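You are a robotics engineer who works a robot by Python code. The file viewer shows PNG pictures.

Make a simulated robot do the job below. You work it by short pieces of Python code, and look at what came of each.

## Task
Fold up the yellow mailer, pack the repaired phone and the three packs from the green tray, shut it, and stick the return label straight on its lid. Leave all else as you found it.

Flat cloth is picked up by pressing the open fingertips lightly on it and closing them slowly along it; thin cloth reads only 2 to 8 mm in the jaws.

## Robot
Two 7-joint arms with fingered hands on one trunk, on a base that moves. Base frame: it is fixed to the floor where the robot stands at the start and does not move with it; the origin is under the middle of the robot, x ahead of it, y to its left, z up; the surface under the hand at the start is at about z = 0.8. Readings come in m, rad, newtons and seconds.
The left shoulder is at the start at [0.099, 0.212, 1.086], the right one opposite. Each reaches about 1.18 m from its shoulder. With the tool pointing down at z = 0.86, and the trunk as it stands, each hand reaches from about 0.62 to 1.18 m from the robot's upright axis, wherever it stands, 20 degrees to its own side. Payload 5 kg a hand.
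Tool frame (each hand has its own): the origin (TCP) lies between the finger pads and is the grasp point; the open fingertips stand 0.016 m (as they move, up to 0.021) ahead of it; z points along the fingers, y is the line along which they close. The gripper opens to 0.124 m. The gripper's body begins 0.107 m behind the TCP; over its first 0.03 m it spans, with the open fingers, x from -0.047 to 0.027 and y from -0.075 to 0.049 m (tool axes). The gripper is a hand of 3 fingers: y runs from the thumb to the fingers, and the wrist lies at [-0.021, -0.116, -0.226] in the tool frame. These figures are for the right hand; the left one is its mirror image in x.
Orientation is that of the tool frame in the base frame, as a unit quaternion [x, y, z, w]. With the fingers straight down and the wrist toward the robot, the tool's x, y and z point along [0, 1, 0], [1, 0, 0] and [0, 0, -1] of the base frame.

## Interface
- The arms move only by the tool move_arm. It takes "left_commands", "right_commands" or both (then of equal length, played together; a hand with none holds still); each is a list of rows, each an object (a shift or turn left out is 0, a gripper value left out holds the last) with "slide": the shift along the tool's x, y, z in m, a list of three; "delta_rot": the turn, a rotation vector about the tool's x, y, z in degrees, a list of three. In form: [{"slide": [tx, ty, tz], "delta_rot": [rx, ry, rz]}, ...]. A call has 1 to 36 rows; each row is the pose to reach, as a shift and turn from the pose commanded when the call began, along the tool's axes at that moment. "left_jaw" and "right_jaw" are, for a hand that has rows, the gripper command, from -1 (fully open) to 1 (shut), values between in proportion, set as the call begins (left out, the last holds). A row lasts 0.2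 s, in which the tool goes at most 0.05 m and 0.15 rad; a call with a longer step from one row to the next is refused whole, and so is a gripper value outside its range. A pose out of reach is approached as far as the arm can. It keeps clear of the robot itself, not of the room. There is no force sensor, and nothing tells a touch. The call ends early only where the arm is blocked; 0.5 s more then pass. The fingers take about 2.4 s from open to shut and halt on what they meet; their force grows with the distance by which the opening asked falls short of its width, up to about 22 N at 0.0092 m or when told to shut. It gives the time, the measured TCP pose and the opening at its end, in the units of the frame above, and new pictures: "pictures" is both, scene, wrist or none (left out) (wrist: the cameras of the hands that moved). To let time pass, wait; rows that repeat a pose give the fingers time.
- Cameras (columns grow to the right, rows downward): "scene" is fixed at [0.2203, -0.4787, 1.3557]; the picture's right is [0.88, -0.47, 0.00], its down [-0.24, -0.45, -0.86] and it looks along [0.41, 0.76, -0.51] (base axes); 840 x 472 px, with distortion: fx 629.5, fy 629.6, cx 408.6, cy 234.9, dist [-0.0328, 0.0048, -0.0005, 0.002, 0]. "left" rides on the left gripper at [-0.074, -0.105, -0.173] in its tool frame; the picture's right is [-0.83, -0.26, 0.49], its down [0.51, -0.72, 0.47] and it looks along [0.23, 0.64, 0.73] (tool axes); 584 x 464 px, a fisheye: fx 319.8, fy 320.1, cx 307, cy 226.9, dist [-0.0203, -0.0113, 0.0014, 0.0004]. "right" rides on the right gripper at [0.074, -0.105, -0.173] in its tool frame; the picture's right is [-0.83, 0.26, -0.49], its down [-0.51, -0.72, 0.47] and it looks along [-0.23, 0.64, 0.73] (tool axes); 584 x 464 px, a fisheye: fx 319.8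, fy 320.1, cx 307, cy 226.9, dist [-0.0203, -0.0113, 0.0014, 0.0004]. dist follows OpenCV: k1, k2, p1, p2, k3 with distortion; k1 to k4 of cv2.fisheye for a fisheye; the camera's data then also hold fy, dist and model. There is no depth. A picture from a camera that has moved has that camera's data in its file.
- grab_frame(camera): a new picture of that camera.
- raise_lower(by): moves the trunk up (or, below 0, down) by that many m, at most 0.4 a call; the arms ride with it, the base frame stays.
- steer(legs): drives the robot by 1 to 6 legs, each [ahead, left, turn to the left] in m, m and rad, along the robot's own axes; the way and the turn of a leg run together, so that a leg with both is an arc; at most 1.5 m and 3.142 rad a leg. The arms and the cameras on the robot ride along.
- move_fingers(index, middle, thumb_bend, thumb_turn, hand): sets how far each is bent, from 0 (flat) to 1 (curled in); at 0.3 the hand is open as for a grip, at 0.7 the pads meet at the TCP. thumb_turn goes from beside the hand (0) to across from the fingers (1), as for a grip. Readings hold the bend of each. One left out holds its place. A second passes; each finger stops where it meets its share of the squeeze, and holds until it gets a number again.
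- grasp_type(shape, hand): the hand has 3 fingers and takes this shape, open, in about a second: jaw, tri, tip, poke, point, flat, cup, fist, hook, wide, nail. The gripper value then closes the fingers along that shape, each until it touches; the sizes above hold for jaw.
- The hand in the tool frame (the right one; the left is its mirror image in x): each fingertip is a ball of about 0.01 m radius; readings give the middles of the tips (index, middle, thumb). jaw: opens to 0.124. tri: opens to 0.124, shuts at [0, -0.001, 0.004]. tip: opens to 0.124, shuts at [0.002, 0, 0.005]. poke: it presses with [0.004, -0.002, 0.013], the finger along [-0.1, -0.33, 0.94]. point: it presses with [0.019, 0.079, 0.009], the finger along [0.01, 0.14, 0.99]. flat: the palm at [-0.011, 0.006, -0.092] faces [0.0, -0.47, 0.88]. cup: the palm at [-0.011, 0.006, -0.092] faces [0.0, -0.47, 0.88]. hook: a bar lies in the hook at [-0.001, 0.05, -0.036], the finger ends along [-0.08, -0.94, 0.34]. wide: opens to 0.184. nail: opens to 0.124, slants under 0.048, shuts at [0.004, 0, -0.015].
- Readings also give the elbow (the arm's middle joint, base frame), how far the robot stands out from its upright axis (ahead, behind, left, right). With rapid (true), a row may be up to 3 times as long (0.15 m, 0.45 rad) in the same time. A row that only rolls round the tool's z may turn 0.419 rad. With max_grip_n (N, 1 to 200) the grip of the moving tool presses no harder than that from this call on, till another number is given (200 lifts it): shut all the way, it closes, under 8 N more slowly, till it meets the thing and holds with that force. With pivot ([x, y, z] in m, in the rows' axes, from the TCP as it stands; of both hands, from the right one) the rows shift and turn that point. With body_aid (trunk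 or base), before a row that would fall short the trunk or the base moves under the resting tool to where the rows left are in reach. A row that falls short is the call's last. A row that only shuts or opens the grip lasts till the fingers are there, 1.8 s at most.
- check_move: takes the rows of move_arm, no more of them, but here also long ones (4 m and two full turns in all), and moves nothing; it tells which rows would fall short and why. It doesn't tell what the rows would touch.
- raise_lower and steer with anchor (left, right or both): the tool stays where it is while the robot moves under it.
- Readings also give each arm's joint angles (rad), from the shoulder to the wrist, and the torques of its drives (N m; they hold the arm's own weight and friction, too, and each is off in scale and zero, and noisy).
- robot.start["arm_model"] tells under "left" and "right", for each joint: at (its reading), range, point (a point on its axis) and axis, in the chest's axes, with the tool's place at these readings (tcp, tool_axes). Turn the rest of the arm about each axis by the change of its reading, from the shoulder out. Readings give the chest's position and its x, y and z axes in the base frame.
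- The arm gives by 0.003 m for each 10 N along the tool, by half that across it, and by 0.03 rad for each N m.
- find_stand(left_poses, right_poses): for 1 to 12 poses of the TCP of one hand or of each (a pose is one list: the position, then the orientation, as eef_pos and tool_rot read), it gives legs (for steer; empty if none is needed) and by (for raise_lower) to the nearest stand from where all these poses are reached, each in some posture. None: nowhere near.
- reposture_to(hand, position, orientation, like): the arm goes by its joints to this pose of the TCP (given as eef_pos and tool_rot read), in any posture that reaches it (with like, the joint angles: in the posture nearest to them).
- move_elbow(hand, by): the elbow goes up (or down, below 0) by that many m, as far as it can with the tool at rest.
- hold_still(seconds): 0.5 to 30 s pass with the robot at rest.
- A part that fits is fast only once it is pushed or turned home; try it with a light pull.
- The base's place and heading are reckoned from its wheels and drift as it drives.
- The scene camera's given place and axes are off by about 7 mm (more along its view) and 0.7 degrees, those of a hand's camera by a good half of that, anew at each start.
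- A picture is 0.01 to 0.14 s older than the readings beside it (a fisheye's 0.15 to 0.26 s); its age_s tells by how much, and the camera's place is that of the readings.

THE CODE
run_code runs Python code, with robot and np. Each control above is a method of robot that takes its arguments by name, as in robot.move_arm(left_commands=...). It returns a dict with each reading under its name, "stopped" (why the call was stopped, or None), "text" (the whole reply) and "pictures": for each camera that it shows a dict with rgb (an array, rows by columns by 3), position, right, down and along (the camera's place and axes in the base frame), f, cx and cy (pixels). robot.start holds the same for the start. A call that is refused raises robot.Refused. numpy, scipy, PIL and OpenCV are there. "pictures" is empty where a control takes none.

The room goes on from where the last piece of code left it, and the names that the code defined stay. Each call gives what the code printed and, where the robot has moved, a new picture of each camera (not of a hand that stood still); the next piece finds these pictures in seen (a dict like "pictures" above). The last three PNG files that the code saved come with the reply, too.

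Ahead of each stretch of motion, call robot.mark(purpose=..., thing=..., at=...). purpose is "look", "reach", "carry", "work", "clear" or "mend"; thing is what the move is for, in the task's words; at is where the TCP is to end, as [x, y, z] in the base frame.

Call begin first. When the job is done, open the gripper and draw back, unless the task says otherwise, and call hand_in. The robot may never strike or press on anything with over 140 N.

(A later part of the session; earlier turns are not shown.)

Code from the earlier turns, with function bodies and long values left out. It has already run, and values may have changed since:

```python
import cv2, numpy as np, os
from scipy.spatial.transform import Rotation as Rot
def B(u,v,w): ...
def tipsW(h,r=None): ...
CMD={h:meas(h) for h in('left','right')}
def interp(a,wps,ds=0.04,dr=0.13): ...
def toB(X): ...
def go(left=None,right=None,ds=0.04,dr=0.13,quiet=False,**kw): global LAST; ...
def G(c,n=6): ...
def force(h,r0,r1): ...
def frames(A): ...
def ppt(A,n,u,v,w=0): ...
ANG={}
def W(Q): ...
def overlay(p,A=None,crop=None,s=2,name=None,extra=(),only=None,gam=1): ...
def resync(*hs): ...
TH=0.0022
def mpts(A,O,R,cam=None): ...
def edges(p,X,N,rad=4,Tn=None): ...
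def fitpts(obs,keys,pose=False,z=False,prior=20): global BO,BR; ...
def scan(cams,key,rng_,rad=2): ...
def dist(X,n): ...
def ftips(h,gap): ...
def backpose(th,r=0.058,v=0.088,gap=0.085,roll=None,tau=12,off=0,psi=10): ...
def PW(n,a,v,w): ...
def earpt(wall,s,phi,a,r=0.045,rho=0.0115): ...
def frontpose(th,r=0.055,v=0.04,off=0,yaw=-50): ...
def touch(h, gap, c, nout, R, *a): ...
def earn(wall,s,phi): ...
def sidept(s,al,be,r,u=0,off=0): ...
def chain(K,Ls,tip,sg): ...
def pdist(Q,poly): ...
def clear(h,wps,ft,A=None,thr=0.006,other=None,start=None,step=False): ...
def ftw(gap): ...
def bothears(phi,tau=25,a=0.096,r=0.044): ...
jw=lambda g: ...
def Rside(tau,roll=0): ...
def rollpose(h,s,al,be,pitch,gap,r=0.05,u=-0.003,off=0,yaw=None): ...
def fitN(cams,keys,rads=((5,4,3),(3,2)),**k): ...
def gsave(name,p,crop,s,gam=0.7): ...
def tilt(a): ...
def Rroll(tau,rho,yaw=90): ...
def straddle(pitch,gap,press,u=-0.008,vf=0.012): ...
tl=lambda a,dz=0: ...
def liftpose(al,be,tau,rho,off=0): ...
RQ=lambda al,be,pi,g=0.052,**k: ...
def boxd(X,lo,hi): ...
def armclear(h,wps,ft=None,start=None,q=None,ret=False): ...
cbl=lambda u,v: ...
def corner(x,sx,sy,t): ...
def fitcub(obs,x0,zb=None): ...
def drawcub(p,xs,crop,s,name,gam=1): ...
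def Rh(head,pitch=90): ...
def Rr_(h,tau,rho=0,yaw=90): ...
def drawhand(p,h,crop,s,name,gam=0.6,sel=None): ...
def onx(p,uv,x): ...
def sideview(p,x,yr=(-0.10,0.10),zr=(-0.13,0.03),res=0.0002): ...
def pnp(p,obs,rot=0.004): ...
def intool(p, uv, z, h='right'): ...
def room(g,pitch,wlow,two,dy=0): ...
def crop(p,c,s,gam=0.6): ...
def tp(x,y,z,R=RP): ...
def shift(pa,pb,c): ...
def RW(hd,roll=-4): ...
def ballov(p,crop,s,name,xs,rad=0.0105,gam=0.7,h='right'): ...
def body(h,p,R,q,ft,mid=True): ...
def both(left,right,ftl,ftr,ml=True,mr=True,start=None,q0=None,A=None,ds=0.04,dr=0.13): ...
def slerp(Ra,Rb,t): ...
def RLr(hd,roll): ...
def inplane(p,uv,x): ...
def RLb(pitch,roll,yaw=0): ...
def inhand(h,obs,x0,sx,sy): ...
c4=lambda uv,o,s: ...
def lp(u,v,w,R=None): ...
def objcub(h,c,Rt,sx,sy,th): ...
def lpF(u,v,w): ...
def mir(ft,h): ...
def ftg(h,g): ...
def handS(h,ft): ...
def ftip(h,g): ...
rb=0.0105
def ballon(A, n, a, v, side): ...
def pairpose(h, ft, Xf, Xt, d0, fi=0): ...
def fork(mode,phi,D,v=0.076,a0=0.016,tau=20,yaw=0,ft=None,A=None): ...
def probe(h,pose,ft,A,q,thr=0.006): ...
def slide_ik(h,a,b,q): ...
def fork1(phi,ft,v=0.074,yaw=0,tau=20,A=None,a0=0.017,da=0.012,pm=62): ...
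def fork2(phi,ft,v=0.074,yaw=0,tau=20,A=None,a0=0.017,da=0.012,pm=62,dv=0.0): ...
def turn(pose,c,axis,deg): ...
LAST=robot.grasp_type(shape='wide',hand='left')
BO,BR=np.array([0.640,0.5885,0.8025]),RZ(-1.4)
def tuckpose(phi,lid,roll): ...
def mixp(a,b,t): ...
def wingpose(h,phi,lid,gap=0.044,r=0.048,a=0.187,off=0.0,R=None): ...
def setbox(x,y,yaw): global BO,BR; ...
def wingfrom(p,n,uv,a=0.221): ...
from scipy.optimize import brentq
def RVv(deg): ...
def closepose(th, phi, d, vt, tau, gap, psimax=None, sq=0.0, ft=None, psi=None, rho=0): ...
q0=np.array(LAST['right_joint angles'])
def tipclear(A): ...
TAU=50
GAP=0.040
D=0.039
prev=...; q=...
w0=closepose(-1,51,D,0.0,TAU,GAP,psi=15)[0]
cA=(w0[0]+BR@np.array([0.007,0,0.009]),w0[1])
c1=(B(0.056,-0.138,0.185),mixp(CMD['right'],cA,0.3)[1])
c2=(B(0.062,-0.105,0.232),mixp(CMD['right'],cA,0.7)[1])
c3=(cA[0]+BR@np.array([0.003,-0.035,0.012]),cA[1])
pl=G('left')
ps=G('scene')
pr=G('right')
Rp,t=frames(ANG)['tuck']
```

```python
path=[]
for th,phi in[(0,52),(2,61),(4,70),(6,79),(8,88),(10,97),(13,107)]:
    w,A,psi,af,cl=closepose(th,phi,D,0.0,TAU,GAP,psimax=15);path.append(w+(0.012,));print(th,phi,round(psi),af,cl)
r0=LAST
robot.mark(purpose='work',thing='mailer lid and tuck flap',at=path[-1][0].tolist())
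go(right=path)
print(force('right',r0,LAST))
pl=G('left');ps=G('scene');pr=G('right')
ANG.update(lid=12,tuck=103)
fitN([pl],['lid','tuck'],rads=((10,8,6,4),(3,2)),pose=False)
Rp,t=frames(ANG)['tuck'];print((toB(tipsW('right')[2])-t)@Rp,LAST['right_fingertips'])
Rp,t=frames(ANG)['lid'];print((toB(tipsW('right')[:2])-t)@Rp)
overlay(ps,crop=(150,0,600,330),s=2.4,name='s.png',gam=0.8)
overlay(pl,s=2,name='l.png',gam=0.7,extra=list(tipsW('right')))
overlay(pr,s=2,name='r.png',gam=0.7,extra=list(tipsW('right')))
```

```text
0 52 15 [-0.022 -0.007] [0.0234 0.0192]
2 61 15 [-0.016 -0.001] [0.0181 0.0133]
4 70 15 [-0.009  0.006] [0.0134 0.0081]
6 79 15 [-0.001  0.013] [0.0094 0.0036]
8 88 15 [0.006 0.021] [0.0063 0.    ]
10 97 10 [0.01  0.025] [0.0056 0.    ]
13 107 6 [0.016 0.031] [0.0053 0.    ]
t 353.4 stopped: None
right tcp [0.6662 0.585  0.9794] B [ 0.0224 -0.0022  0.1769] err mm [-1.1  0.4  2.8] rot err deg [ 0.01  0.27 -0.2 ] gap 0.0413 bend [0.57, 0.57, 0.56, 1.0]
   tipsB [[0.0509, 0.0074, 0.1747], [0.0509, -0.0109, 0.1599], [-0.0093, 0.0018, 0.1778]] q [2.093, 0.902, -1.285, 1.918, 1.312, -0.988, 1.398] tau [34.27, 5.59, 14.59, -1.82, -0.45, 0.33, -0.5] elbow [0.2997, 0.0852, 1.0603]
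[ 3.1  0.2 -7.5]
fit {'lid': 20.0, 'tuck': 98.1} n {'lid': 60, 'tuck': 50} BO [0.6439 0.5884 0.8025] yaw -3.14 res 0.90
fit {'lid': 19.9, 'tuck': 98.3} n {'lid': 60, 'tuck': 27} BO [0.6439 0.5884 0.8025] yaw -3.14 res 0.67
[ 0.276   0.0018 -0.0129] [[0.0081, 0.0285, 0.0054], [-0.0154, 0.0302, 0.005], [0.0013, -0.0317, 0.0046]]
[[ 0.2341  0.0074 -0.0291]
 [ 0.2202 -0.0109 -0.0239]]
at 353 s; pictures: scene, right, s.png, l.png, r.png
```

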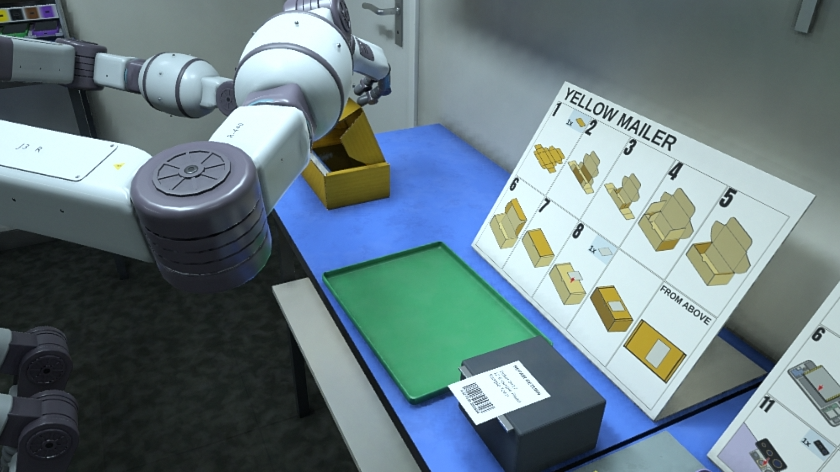

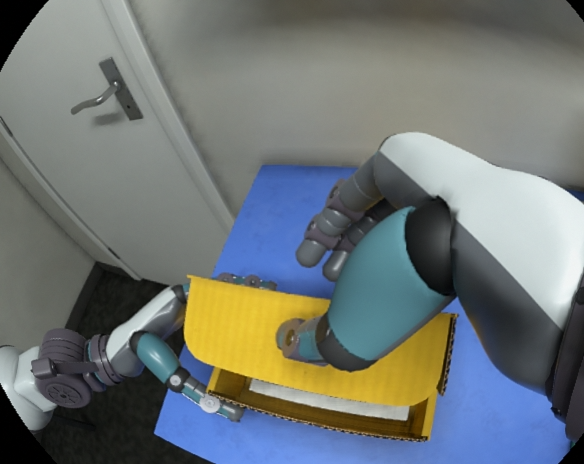

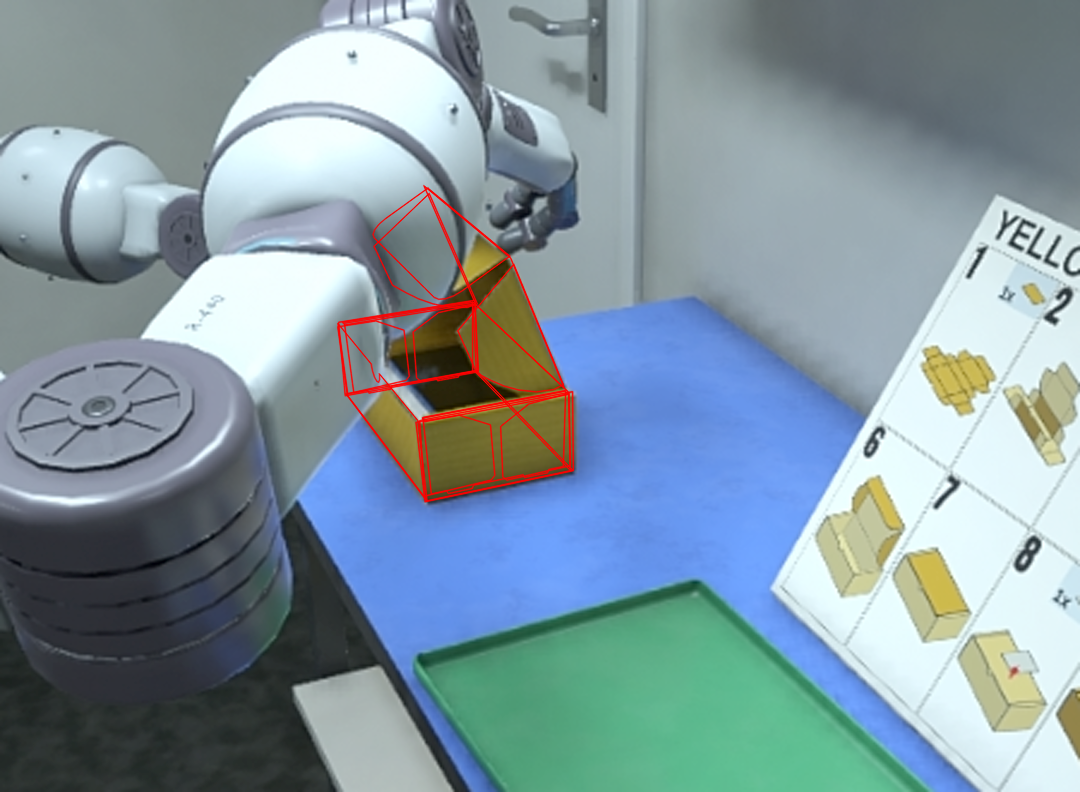

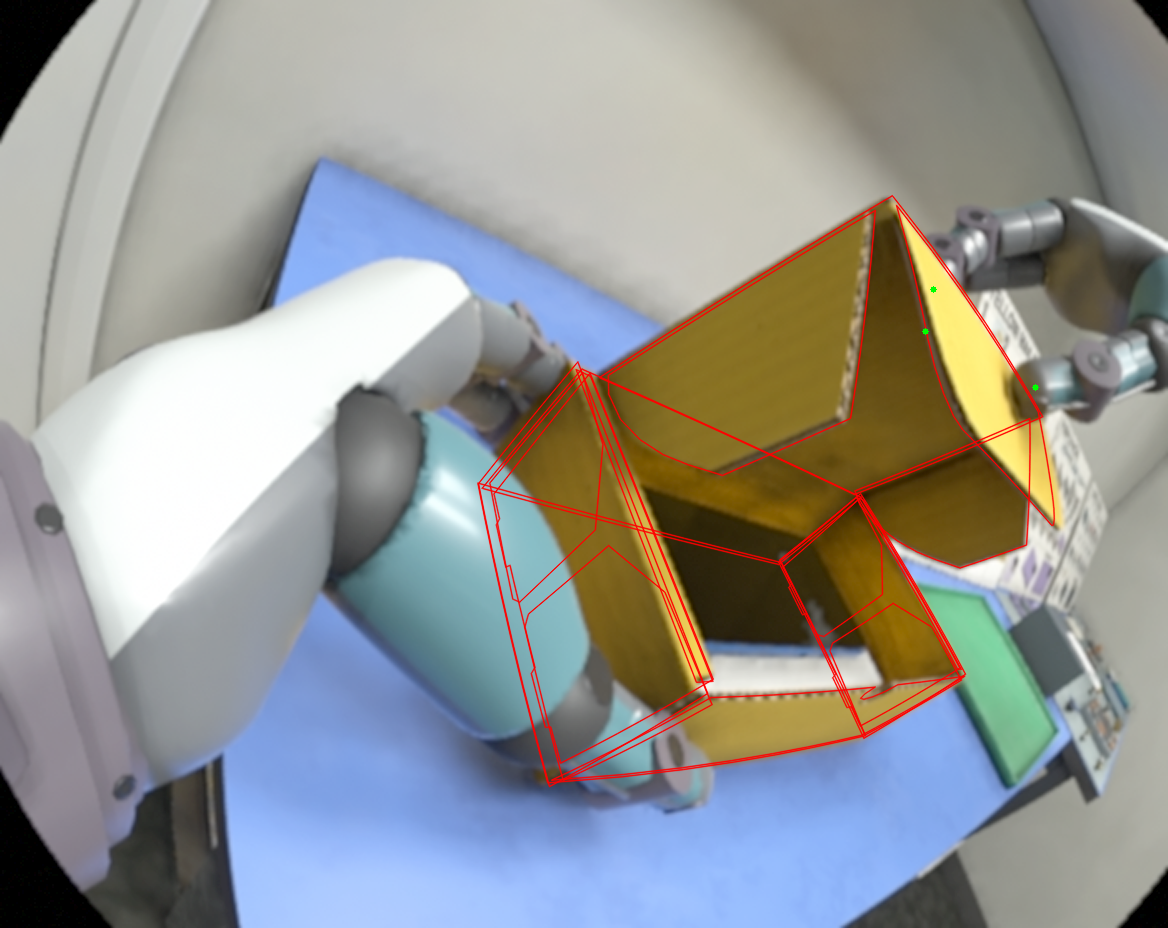

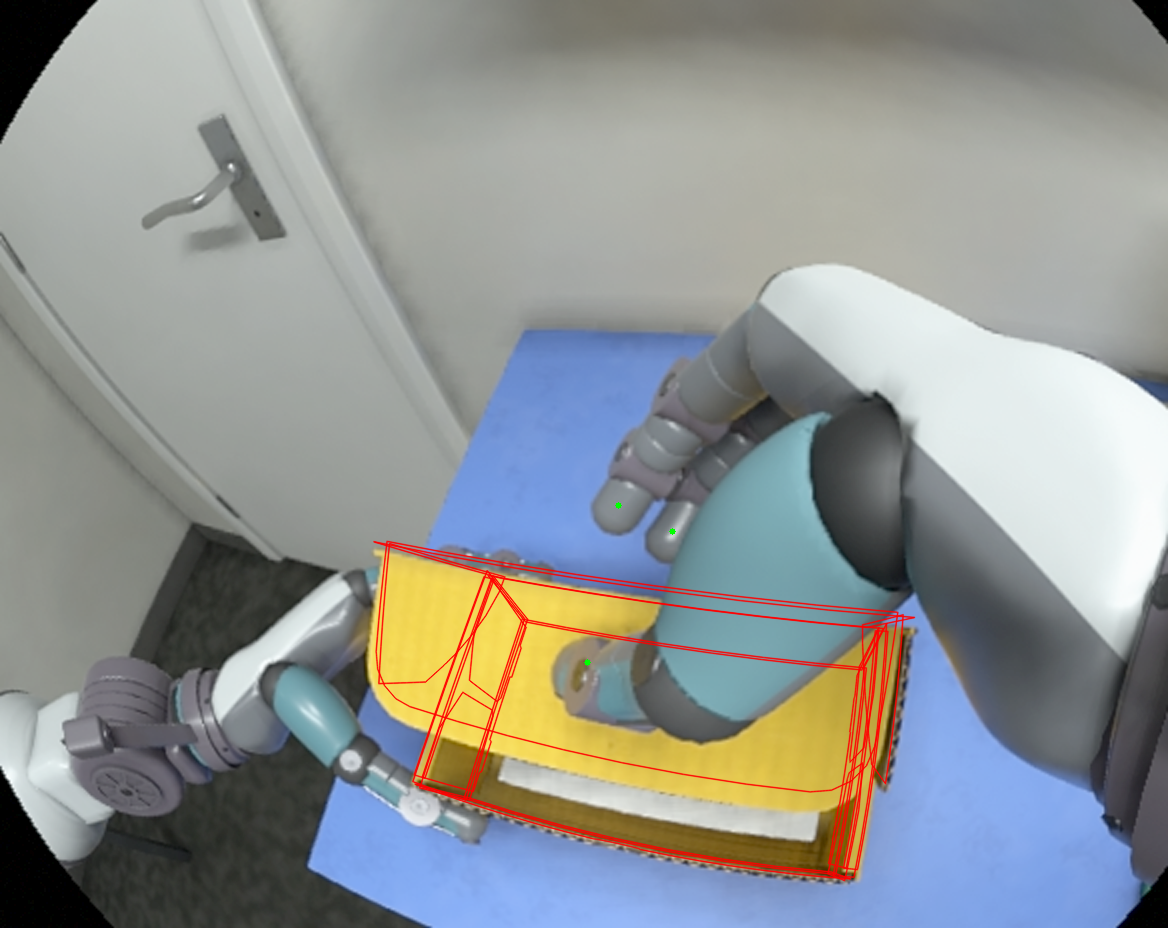

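```python
ftN=ftg('right',GAP)
Rp,t=frames(ANG)['tuck'];pc,Rc_=CMD['right'];loc=(toB(pc+Rc_@ftN[2])-t)@Rp;print('commanded thumb in tuck frame',loc)
S0=dict(th=ANG['lid'],phi=ANG['tuck'],psi=6.0,loc=loc.copy(),R=Rc_.copy())
def stick(th,phi,psi,S,extra=0.0,A0=None):
    A=dict(A0 or ANG);A.update(lid=th,tuck=phi,wingL=min(90,82+max(0,th-15)*0.5),wingR=min(90,83+max(0,th-15)*0.5))
    roll=np.radians((th-S['th'])+(phi-S['phi'])+(psi-S['psi']))*rb
    l=S['loc']+np.array([-roll,0,extra]);R=RVv(psi-S['psi'])@S['R'];p=W(ppt(A,'tuck',*l))-R@ftN[2]
    Rl,tl=frames(A)['lid'];Q=(toB(p+ftN[:2]@R.T)-tl)@Rl
    return (p,R),A,'d %.4f af %s clear %s'%(l[0]-0.25,(0.25-Q[:,0]).round(3),(-Q[:,2]-TH-rb).round(4))
for th,phi,psi,ex in[(19.9,98.3,6,0),(25,100,6,0),(30,102,6,0.0005),(35,104,5,0.001),(40,106,0,0.001),(50,107,-10,0.001),(66,107,-26,0.001)]:
    w,A,s=stick(th,phi,psi,S0,ex);print(th,phi,psi,toB(w[0]).round(4),s)
gsave('l.png',pl,(260,150,420,290),6)
gsave('s.png',ps,(320,90,410,180),10)
```

```text
commanded thumb in tuck frame [ 0.2753  0.     -0.0085]
19.9 98.3 6 [ 0.0235 -0.0026  0.174 ] d 0.0253 af [0.019 0.033] clear [0.0176 0.0106]
25 100 6 [ 0.0155 -0.0026  0.1676] d 0.0240 af [0.024 0.038] clear [0.0166 0.0083]
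30 102 6 [ 0.0087 -0.0026  0.1603] d 0.0227 af [0.03  0.042] clear [0.0152 0.0058]
35 104 5 [ 0.0025 -0.0026  0.1531] d 0.0216 af [0.034 0.046] clear [0.014  0.0038]
40 106 0 [-0.0041 -0.0026  0.1474] d 0.0213 af [0.035 0.047] clear [0.0144 0.0041]
50 107 -10 [-0.0166 -0.0026  0.1348] d 0.0211 af [0.035 0.047] clear [0.0145 0.0043]
66 107 -26 [-0.0322 -0.0026  0.1108] d 0.0211 af [0.035 0.047] clear [0.0145 0.0043]
at 353 s; pictures: l.png, s.png
```

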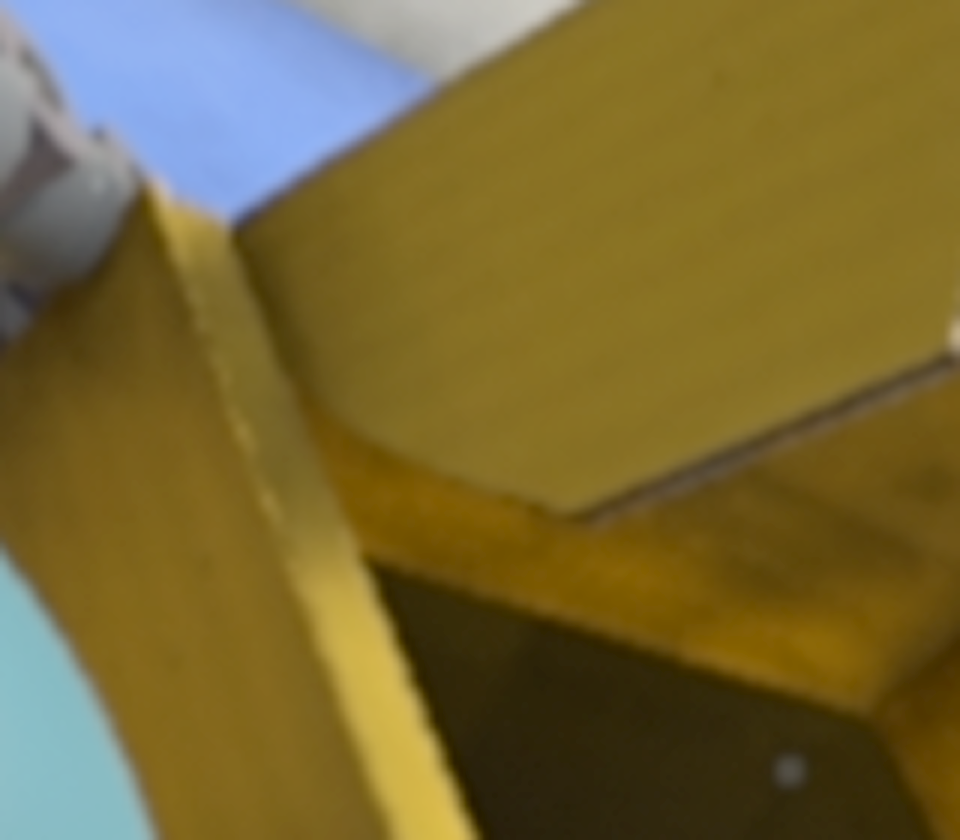

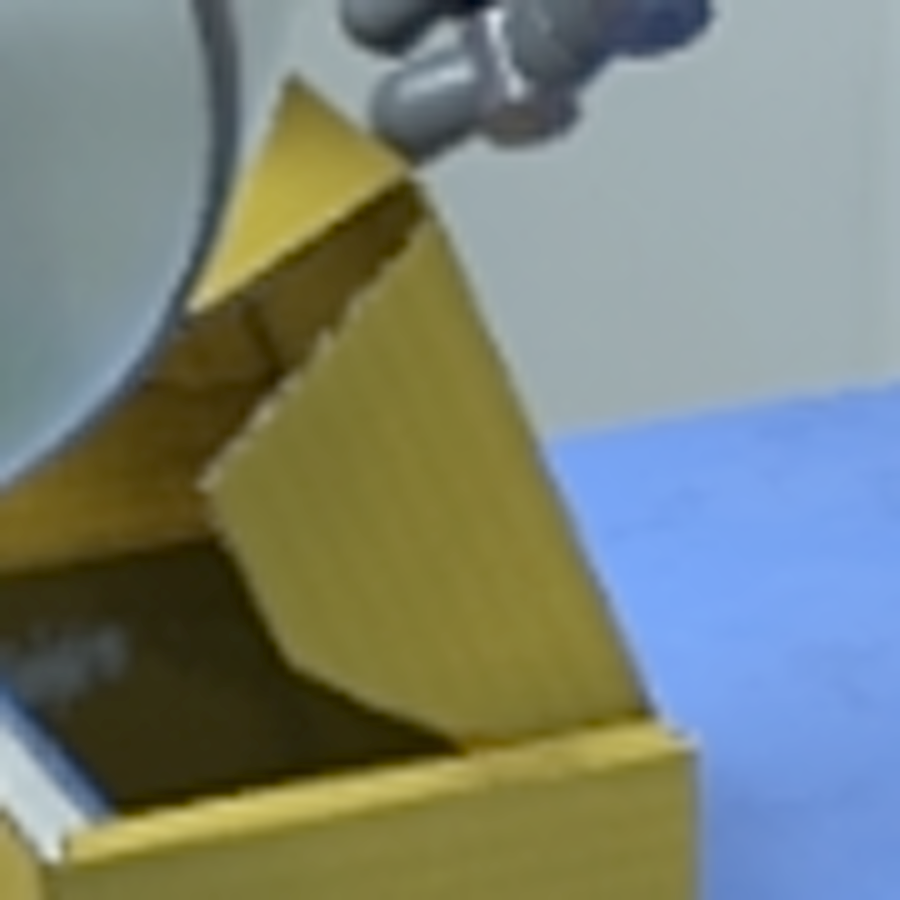

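```python
path=[]
for th,phi,ex in[(18,86,-0.001),(16,74,-0.002),(14,62,-0.003),(13,53,-0.006)]:
    w,A,s=stick(th,phi,6,S0,ex);print(th,phi,toB(w[0]).round(4),s);path.append(w+(0.014,))
A=dict(ANG);A.update(lid=12,tuck=53)
R=S0['R'];wS=(W(ppt(A,'tuck',0.25+0.050,0,-TH-rb-0.005))-R@ftN[2],R);print(toB(wS[0]))
print(probe('right',wS,ftN,A,np.array(LAST['right_joint angles']),0.01)[1:])
robot.mark(purpose='mend',thing='mailer tuck flap',at=wS[0].tolist())
go(right=path+[wS+(0.014,)])
pl=G('left');ps=G('scene');pr=G('right')
ANG.update(lid=12,tuck=54)
fitN([pl,ps],['lid','tuck'],rads=((10,8,6,4),(3,2)),pose=False)
Rp,t=frames(ANG)['tuck'];print((toB(tipsW('right')[2])-t)@Rp,LAST['right_fingertips'])
overlay(pl,s=2,name='l.png',gam=0.7,extra=list(tipsW('right')))
overlay(pr,s=2,name='r.png',gam=0.7,extra=list(tipsW('right')))
```

```text
18 86 [ 0.0239 -0.0026  0.1822] d 0.0279 af [0.01  0.025] clear [0.0172 0.0106]
16 74 [ 0.0265 -0.0026  0.1914] d 0.0304 af [0.001 0.016] clear [0.0184 0.0124]
14 62 [ 0.0314 -0.0026  0.2012] d 0.0330 af [-0.008  0.007] clear [0.0215 0.0159]
13 53 [ 0.0365 -0.0026  0.2101] d 0.0348 af [-0.016 -0.001] clear [0.0263 0.0209]
[ 0.0265 -0.0026  0.2202]
('m 0.62 e 0.000', [(5, 'thumbtip', 'tuck')])
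t 355.1 stopped: None
right tcp [0.6713 0.5853 1.0223] B [ 0.0275 -0.0016  0.2198] err mm [ 1.1  0.9 -0.4] rot err deg [-0.26  0.08 -0.34] gap 0.0399 bend [0.57, 0.57, 0.57, 1.0]
   tipsB [[0.056, 0.0079, 0.2177], [0.056, -0.0105, 0.2029], [-0.004, -0.0004, 0.2202]] q [2.129, 0.883, -1.253, 1.888, 1.358, -1.042, 1.379] tau [38.05, 4.16, 16.81, -1.68, -0.08, 1.19, -0.28] elbow [0.3051, 0.0897, 1.0761]
fit {'lid': 9.4, 'tuck': 58.6} n {'lid': 95, 'tuck': 79} BO [0.6439 0.5884 0.8025] yaw -3.14 res 0.79
fit {'lid': 9.4, 'tuck': 58.7} n {'lid': 93, 'tuck': 78} BO [0.6439 0.5884 0.8025] yaw -3.14 res 0.72
[ 0.3039 -0.0004 -0.0171] [[0.0081, 0.0285, 0.0054], [-0.0154, 0.0302, 0.005], [-0.0012, -0.0314, 0.003]]
at 355 s; pictures: scene, right, l.png, r.png
```

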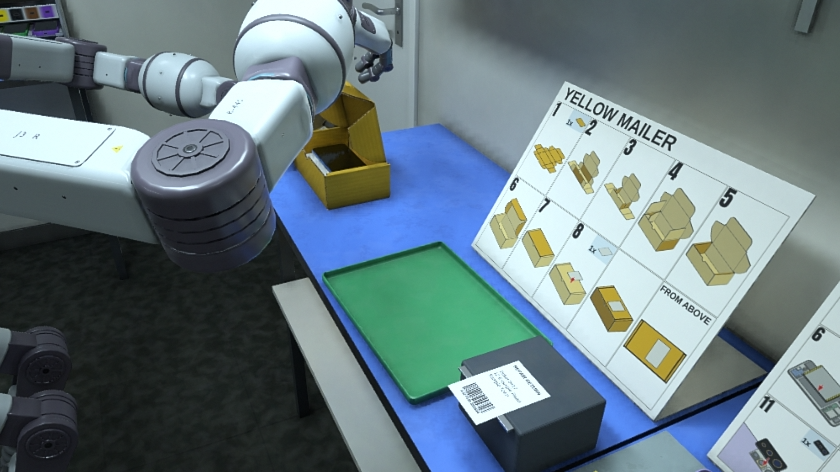

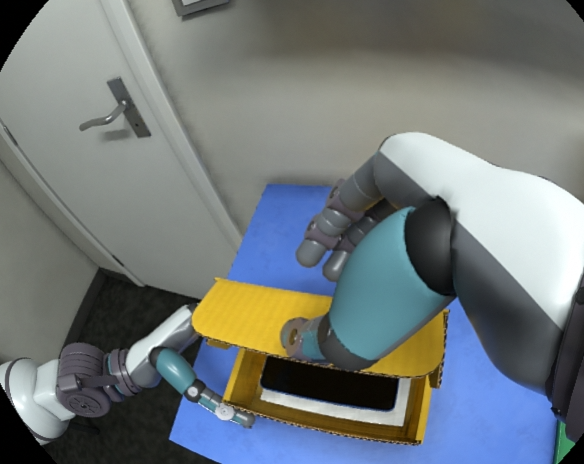

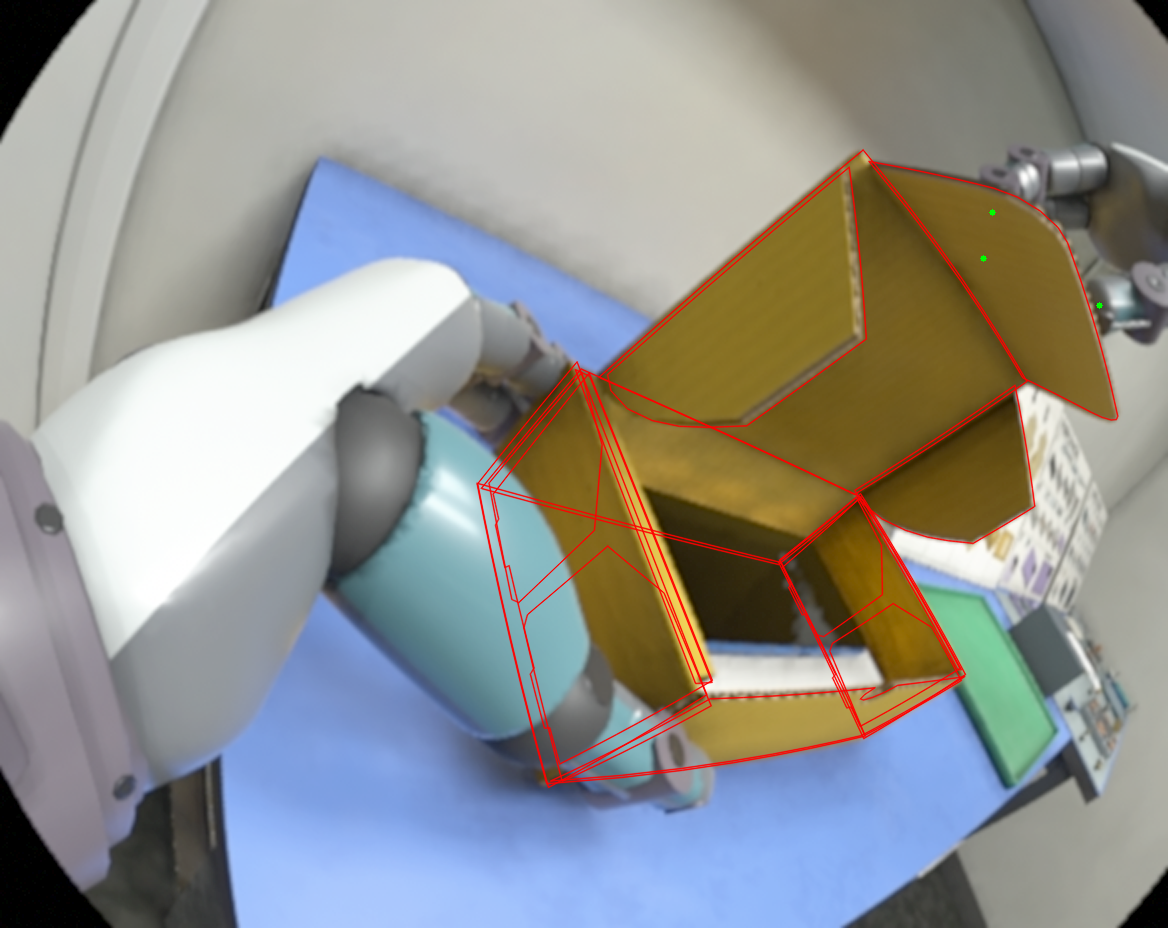

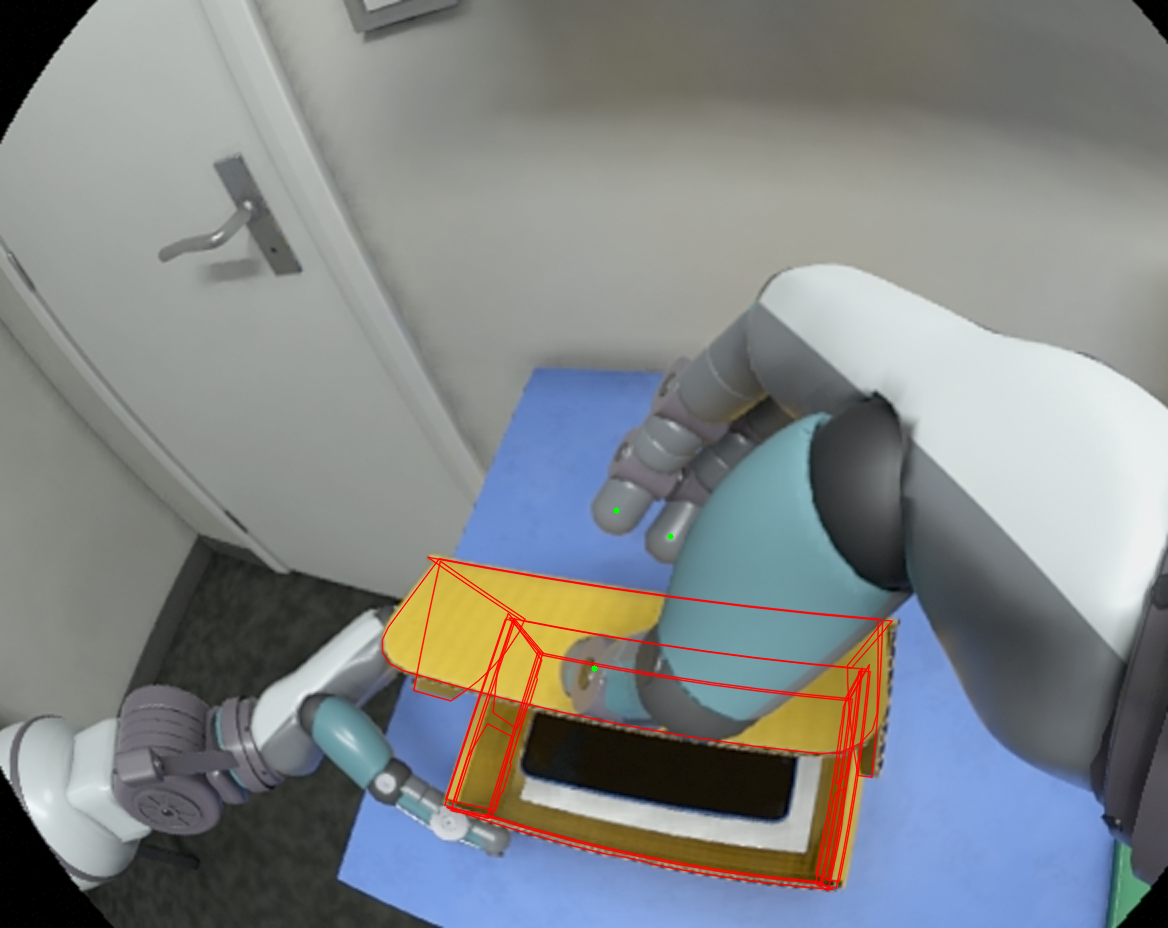

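```python
S1=dict(th=9.4,phi=58.7,psi=6.0,loc=np.array([0.25+0.049,0,-TH-rb]),R=S0['R'])
def solvepsi(th,phi,S,ex,cl,psimax=12):
    def f(psi):
        w,A,s=stick(th,phi,psi,S,ex);Rl,tl=frames(A)['lid'];Q=(toB(w[0]+ftN[:2]@w[1].T)-tl)@Rl;return (-Q[:,2]-TH-rb).min()-cl
    return psimax if f(psimax)>0 else brentq(f,-70,psimax)
q=np.array(LAST['right_joint angles']);prev=CMD['right'];PL=[]
for th,phi,ex,cl in[(9.4,58.7,0,0),(10.5,70,0.0008,0),(12,82,0.0016,0),(14,94,0.0024,0),(17,106,0.0032,-0.001),(24,107,0.0035,-0.002),(33,107,0.0035,-0.0025),(42,107,0.0035,-0.0025),(51,107,0.0035,-0.0025),(59,107,0.0035,-0.0025),(66,107,0.0035,-0.0025)]:
    psi=solvepsi(th,phi,S1,ex,cl,6);w,A,s=stick(th,phi,psi,S1,ex)
    for pz in interp(prev,[w],0.04,0.13): q=body('right',pz[0],pz[1],q,ftN,True)[0]
    prev=w;q,m,o=probe('right',w,ftN,A,q,0.004);PL.append((th,phi,psi,w))
    print(th,phi,round(psi),toB(w[0]).round(4),s,m,[x for x in o if x[2] not in('tuck','lid')])
```

```text
9.4 58.7 6 [ 0.029  -0.0026  0.2141] d 0.0490 af [-0.023 -0.008] clear [0.011  0.0067] m 0.62 e 0.000 []
10.5 70 6 [ 0.0237 -0.0026  0.203 ] d 0.0467 af [-0.013  0.002] clear [0.0064 0.0018] m 0.60 e 0.000 []
Traceback (most recent call last):
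  File "code222", line 8, in <module>
    psi=solvepsi(th,phi,S1,ex,cl,6);w,A,s=stick(th,phi,psi,S1,ex)
  File "code222", line 5, in solvepsi
    return psimax if f(psimax)>0 else brentq(f,-70,psimax)
                                      ~~~~~~^^^^^^^^^^^^^^
ValueError: f(a) and f(b) must have different signs
at 355 s; pictures: none, as the robot has not moved
```

```python
def solvepsi(th,phi,S,ex,cl,psimax=12):
    def f(psi):
        w,A,s=stick(th,phi,psi,S,ex);Rl,tl=frames(A)['lid'];Q=(toB(w[0]+ftN[:2]@w[1].T)-tl)@Rl;return (-Q[:,2]-TH-rb).min()-cl
    for psi in np.arange(psimax,-75,-0.5):
        if f(psi)>0: return psi
q=np.array(LAST['right_joint angles']);prev=CMD['right'];PL=[]
for th,phi,ex,cl in[(9.4,58.7,0,0),(10.5,70,0.0008,0),(12,82,0.0016,0),(14,94,0.0024,0),(17,106,0.0032,-0.001),(24,107,0.0035,-0.002),(33,107,0.0035,-0.0025),(42,107,0.0035,-0.0025),(51,107,0.0035,-0.0025),(59,107,0.0035,-0.0025),(66,107,0.0035,-0.0025)]:
    psi=solvepsi(th,phi,S1,ex,cl,6);w,A,s=stick(th,phi,psi,S1,ex)
    for pz in interp(prev,[w],0.04,0.13): q=body('right',pz[0],pz[1],q,ftN,True)[0]
    prev=w;q,m,o=probe('right',w,ftN,A,q,0.004);PL.append((th,phi,psi,w))
    print(th,phi,round(psi),toB(w[0]).round(4),s,m,[x for x in o if x[2] not in('tuck','lid')])
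```

```text
9.4 58.7 6 [ 0.029  -0.0026  0.2141] d 0.0490 af [-0.023 -0.008] clear [0.011  0.0067] m 0.62 e 0.000 []
10.5 70 6 [ 0.0237 -0.0026  0.203 ] d 0.0467 af [-0.013  0.002] clear [0.0064 0.0018] m 0.60 e 0.000 []
12 82 2 [ 0.0193 -0.0026  0.1932] d 0.0451 af [-0.006  0.009] clear [0.004  0.0001] m 0.55 e 0.000 []
14 94 -1 [ 0.0171 -0.0026  0.1821] d 0.0430 af [0.003 0.019] clear [0.0038 0.0001] m 0.52 e 0.000 []
17 106 5 [ 0.0177 -0.0026  0.1676] d 0.0391 af [0.021 0.036] clear [ 0.0052 -0.0009] m 0.57 e 0.000 []
24 107 1 [ 0.0071 -0.0026  0.1597] d 0.0384 af [0.025 0.039] clear [ 0.005  -0.0019] m 0.50 e 0.000 []
33 107 -7 [-0.0065 -0.0026  0.1497] d 0.0382 af [0.026 0.04 ] clear [ 0.0048 -0.0023] m 0.41 e 0.000 []
42 107 -16 [-0.0185 -0.0026  0.1382] d 0.0382 af [0.026 0.04 ] clear [ 0.0048 -0.0023] m 0.32 e 0.000 []
51 107 -25 [-0.0286 -0.0026  0.1249] d 0.0382 af [0.026 0.04 ] clear [ 0.0048 -0.0023] m 0.26 e 0.000 []
59 107 -33 [-0.0357 -0.0026  0.1119] d 0.0382 af [0.026 0.04 ] clear [ 0.0048 -0.0023] m 0.24 e 0.000 []
66 107 -40 [-0.0404 -0.0026  0.0998] d 0.0382 af [0.026 0.04 ] clear [ 0.0048 -0.0023] m 0.23 e 0.000 [(4, 'thumbtip', 'front')]
at 355 s; pictures: none, as the robot has not moved
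```

```python
path=[stick(th,phi,psi,S1,ex)[0]+(0.012,) for th,phi,psi,ex in[(9.4,58.7,6,0),(10.5,70,5,0.0008),(12,82,3,0.0016),(14,94,2,0.0024),(18,106,2,0.0032),(25,107,0,0.0035),(33,107,-7,0.0035)]]
r0=LAST
robot.mark(purpose='work',thing='mailer lid and tuck flap',at=path[-1][0].tolist())
go(right=path)
def look(th,phi,keys=('lid','tuck'),rads=((10,8,6,4),(3,2))):
    global pl,ps,pr
    pl=G('left');ps=G('scene');pr=G('right')
    ANG.update(lid=th,tuck=phi,wingL=min(87,82+max(0,th-15)*0.3),wingR=min(87,83+max(0,th-15)*0.3))
    fitN([pl],list(keys),rads=rads,pose=False)
    Rp,t=frames(ANG)['tuck'];print('thumb',(toB(tipsW('right')[2])-t)@Rp,LAST['right_fingertips'])
    Rp,t=frames(ANG)['lid'];print('fingers',(toB(tipsW('right')[:2])-t)@Rp,'left',LAST['left_fingertips'],'tip',tipclear(ANG))
    overlay(ps,crop=(200,20,480,240),s=4,name='s.png',gam=0.8)
    overlay(pl,s=2,name='l.png',gam=0.7,extra=list(tipsW('right')))
    overlay(pr,s=2,name='r.png',gam=0.7,extra=list(tipsW('right')))
print(force('right',r0,LAST));look(33,105)
```

```text
t 357.7 stopped: None
right tcp [0.639  0.5861 0.9573] B [-0.0048 -0.0026  0.1548] err mm [ 1.7 -0.1  5.1] rot err deg [-0.03 -0.67 -0.09] gap 0.043 bend [0.57, 0.54, 0.56, 1.0]
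   tipsB [[0.0251, 0.0072, 0.1598], [0.0307, -0.0125, 0.1455], [-0.0358, -0.0003, 0.1493]] q [2.005, 0.984, -1.299, 2.105, 0.949, -0.857, 1.545] tau [25.22, 7.45, 9.15, 1.85, 0.92, -0.91, -0.69] elbow [0.2652, 0.0587, 1.0393]
[ -7.8  -3.6 -12.7]
fit {'lid': 26.6, 'tuck': 193.7} n {'lid': 76, 'tuck': 49} BO [0.6439 0.5884 0.8025] yaw -3.14 res 0.59
fit {'lid': 26.6, 'tuck': 193.6} n {'lid': 75, 'tuck': 48} BO [0.6439 0.5884 0.8025] yaw -3.14 res 0.51
thumb [ 0.2415 -0.0003 -0.0491] [[0.0083, 0.0303, 0.0055], [-0.0164, 0.034, 0.0043], [0.0008, -0.0315, 0.0025]]
fingers [[ 0.2286  0.0072 -0.0115]
 [ 0.2133 -0.0125 -0.0099]] left [[-0.0084, 0.077, -0.0009], [0.0149, 0.0736, 0.0057], [-0.001, -0.0689, 0.0014]] tip (np.float64(111.6), np.float64(54.3))
at 358 s; pictures: scene, right, s.png, l.png, r.png
```

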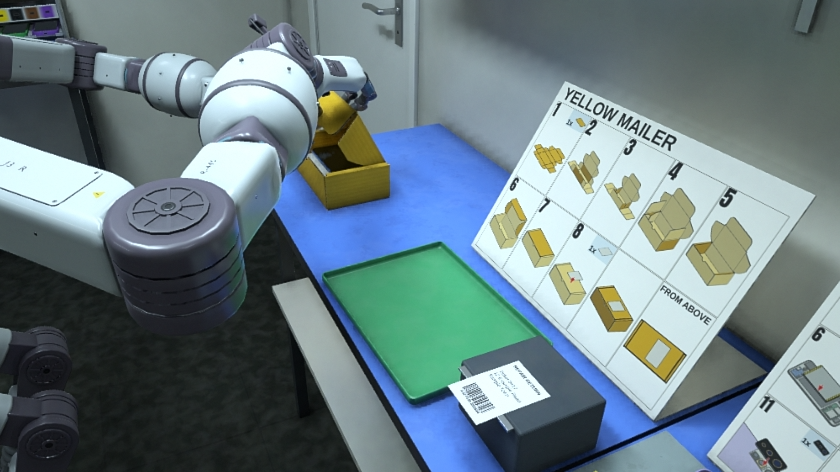

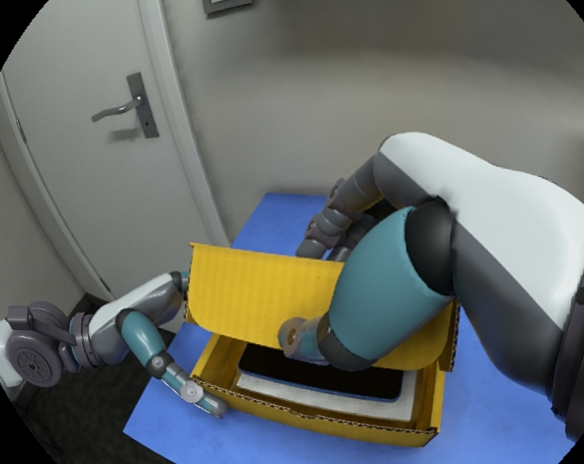

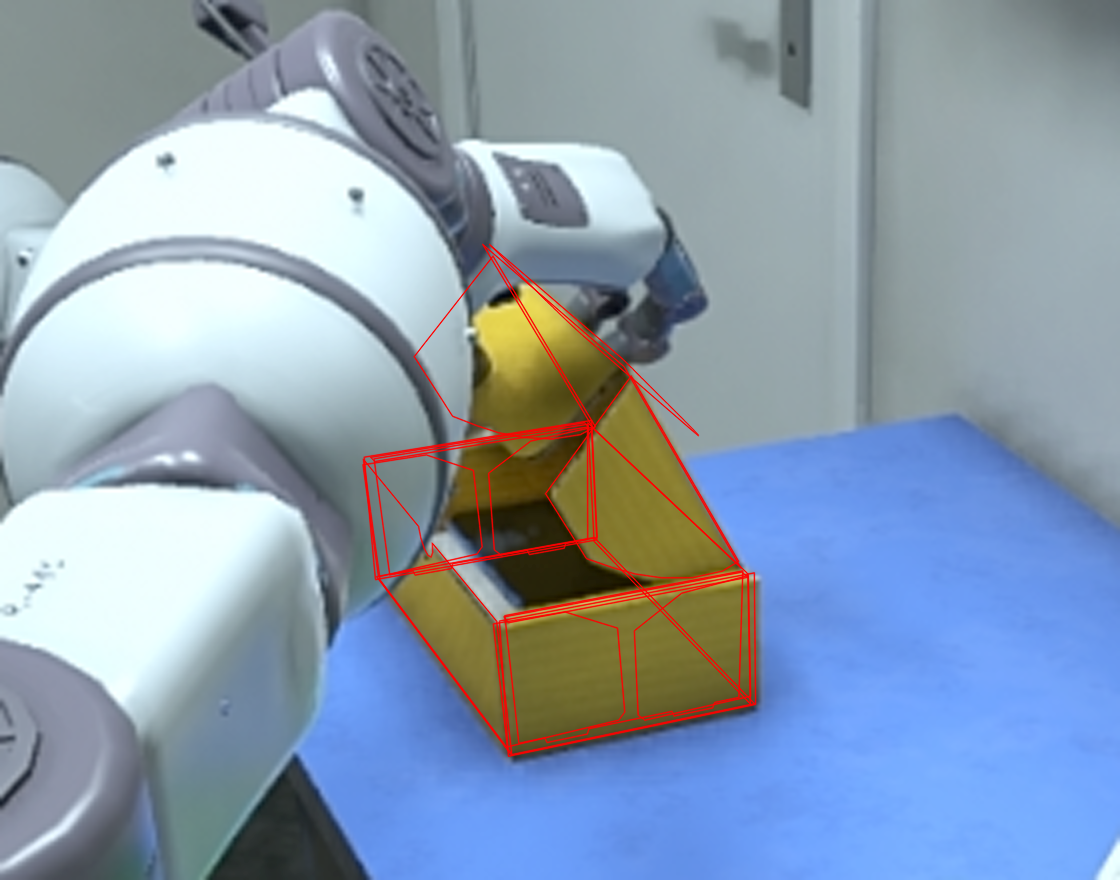

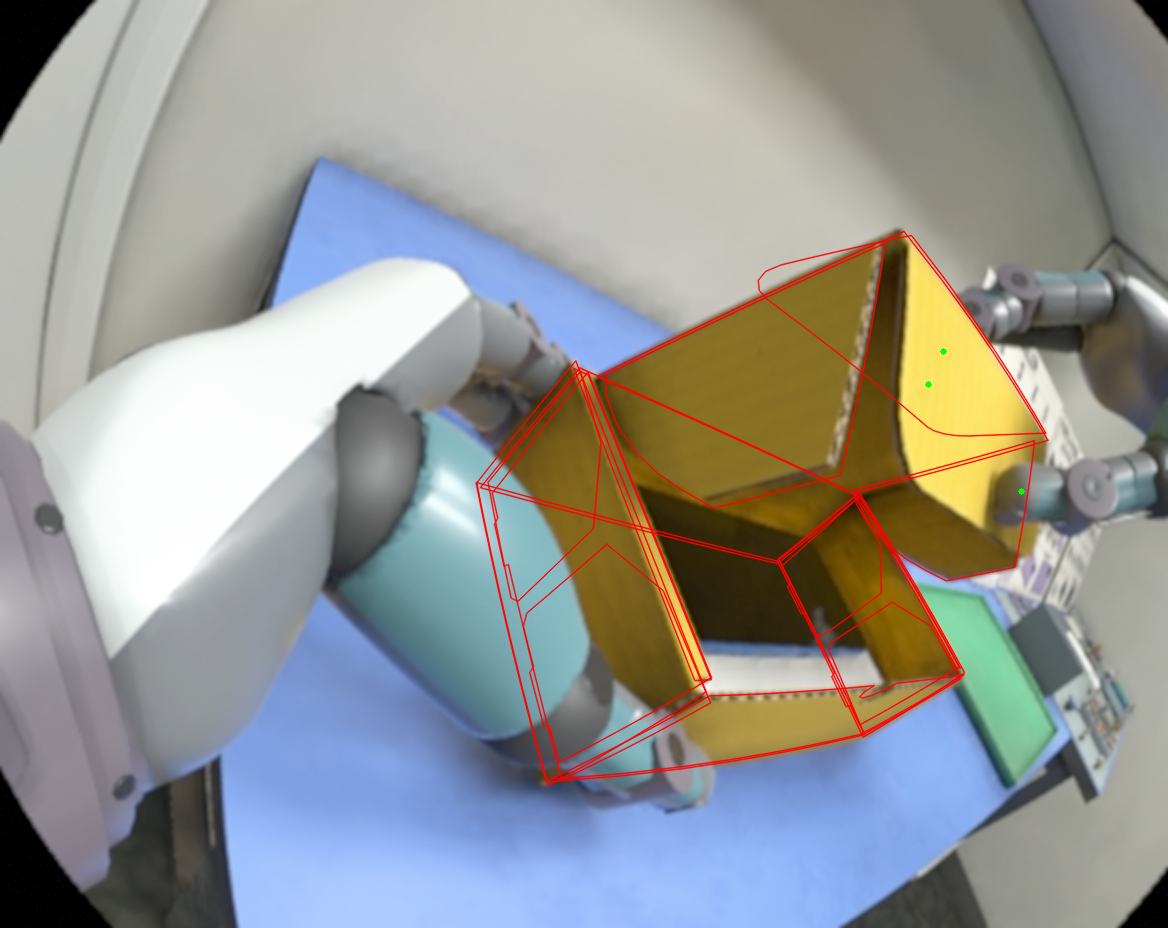

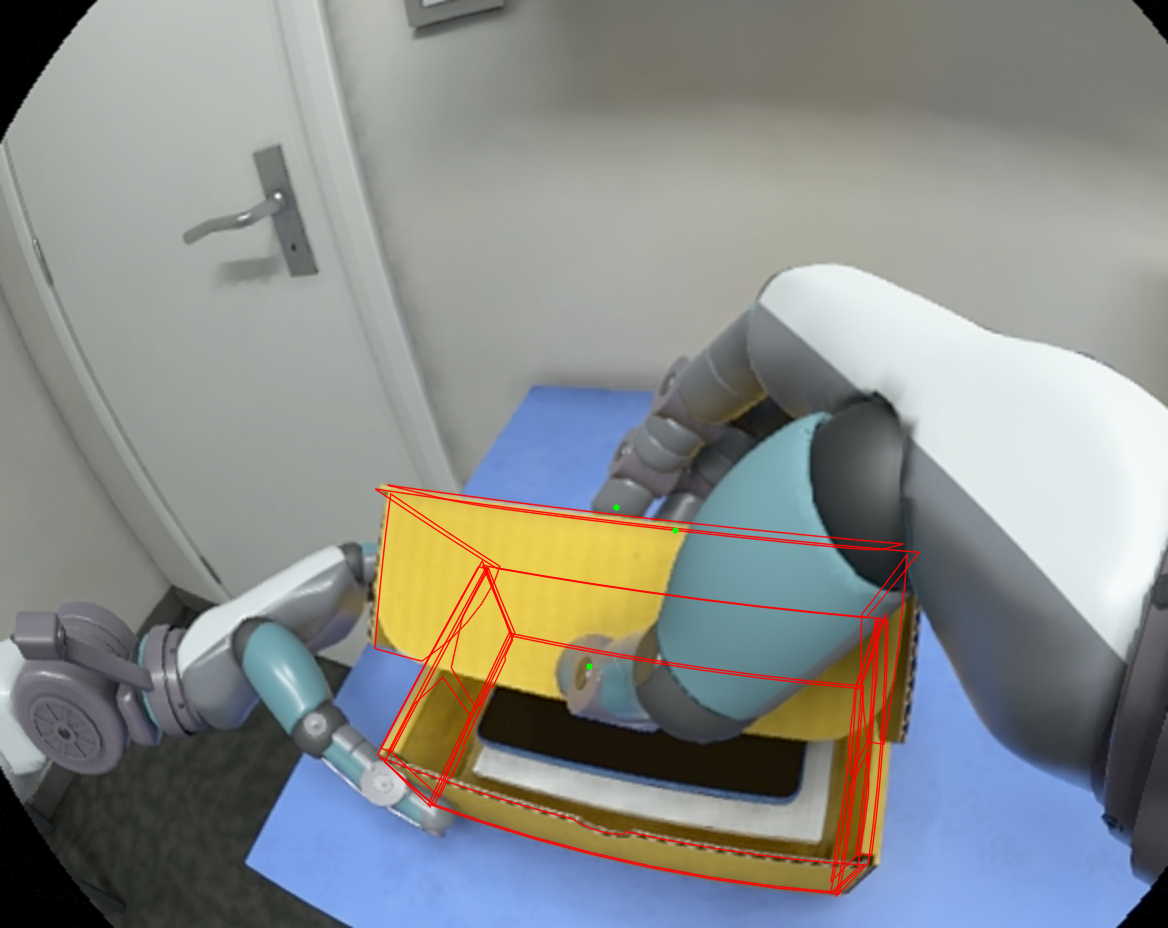

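```python
ANG.update(tuck=108,wingL=82,wingR=80)
fitN([pl],['tuck'],rads=((4,3,2),),pose=False)
print(wingfrom(pl,'wingL',np.array([834,465])/2))
gsave('l.png',pl,(270,150,450,290),6)
gsave('s.png',ps,(320,90,410,190),10)
gsave('r.png',pr,(400,260,500,460),5)
```

```text
fit {'tuck': 193.3} n {'tuck': 47} BO [0.6439 0.5884 0.8025] yaw -3.14 res 0.53
(np.float64(2.499651434497227), np.float64(84.0))
at 358 s; pictures: l.png, s.png, r.png
```

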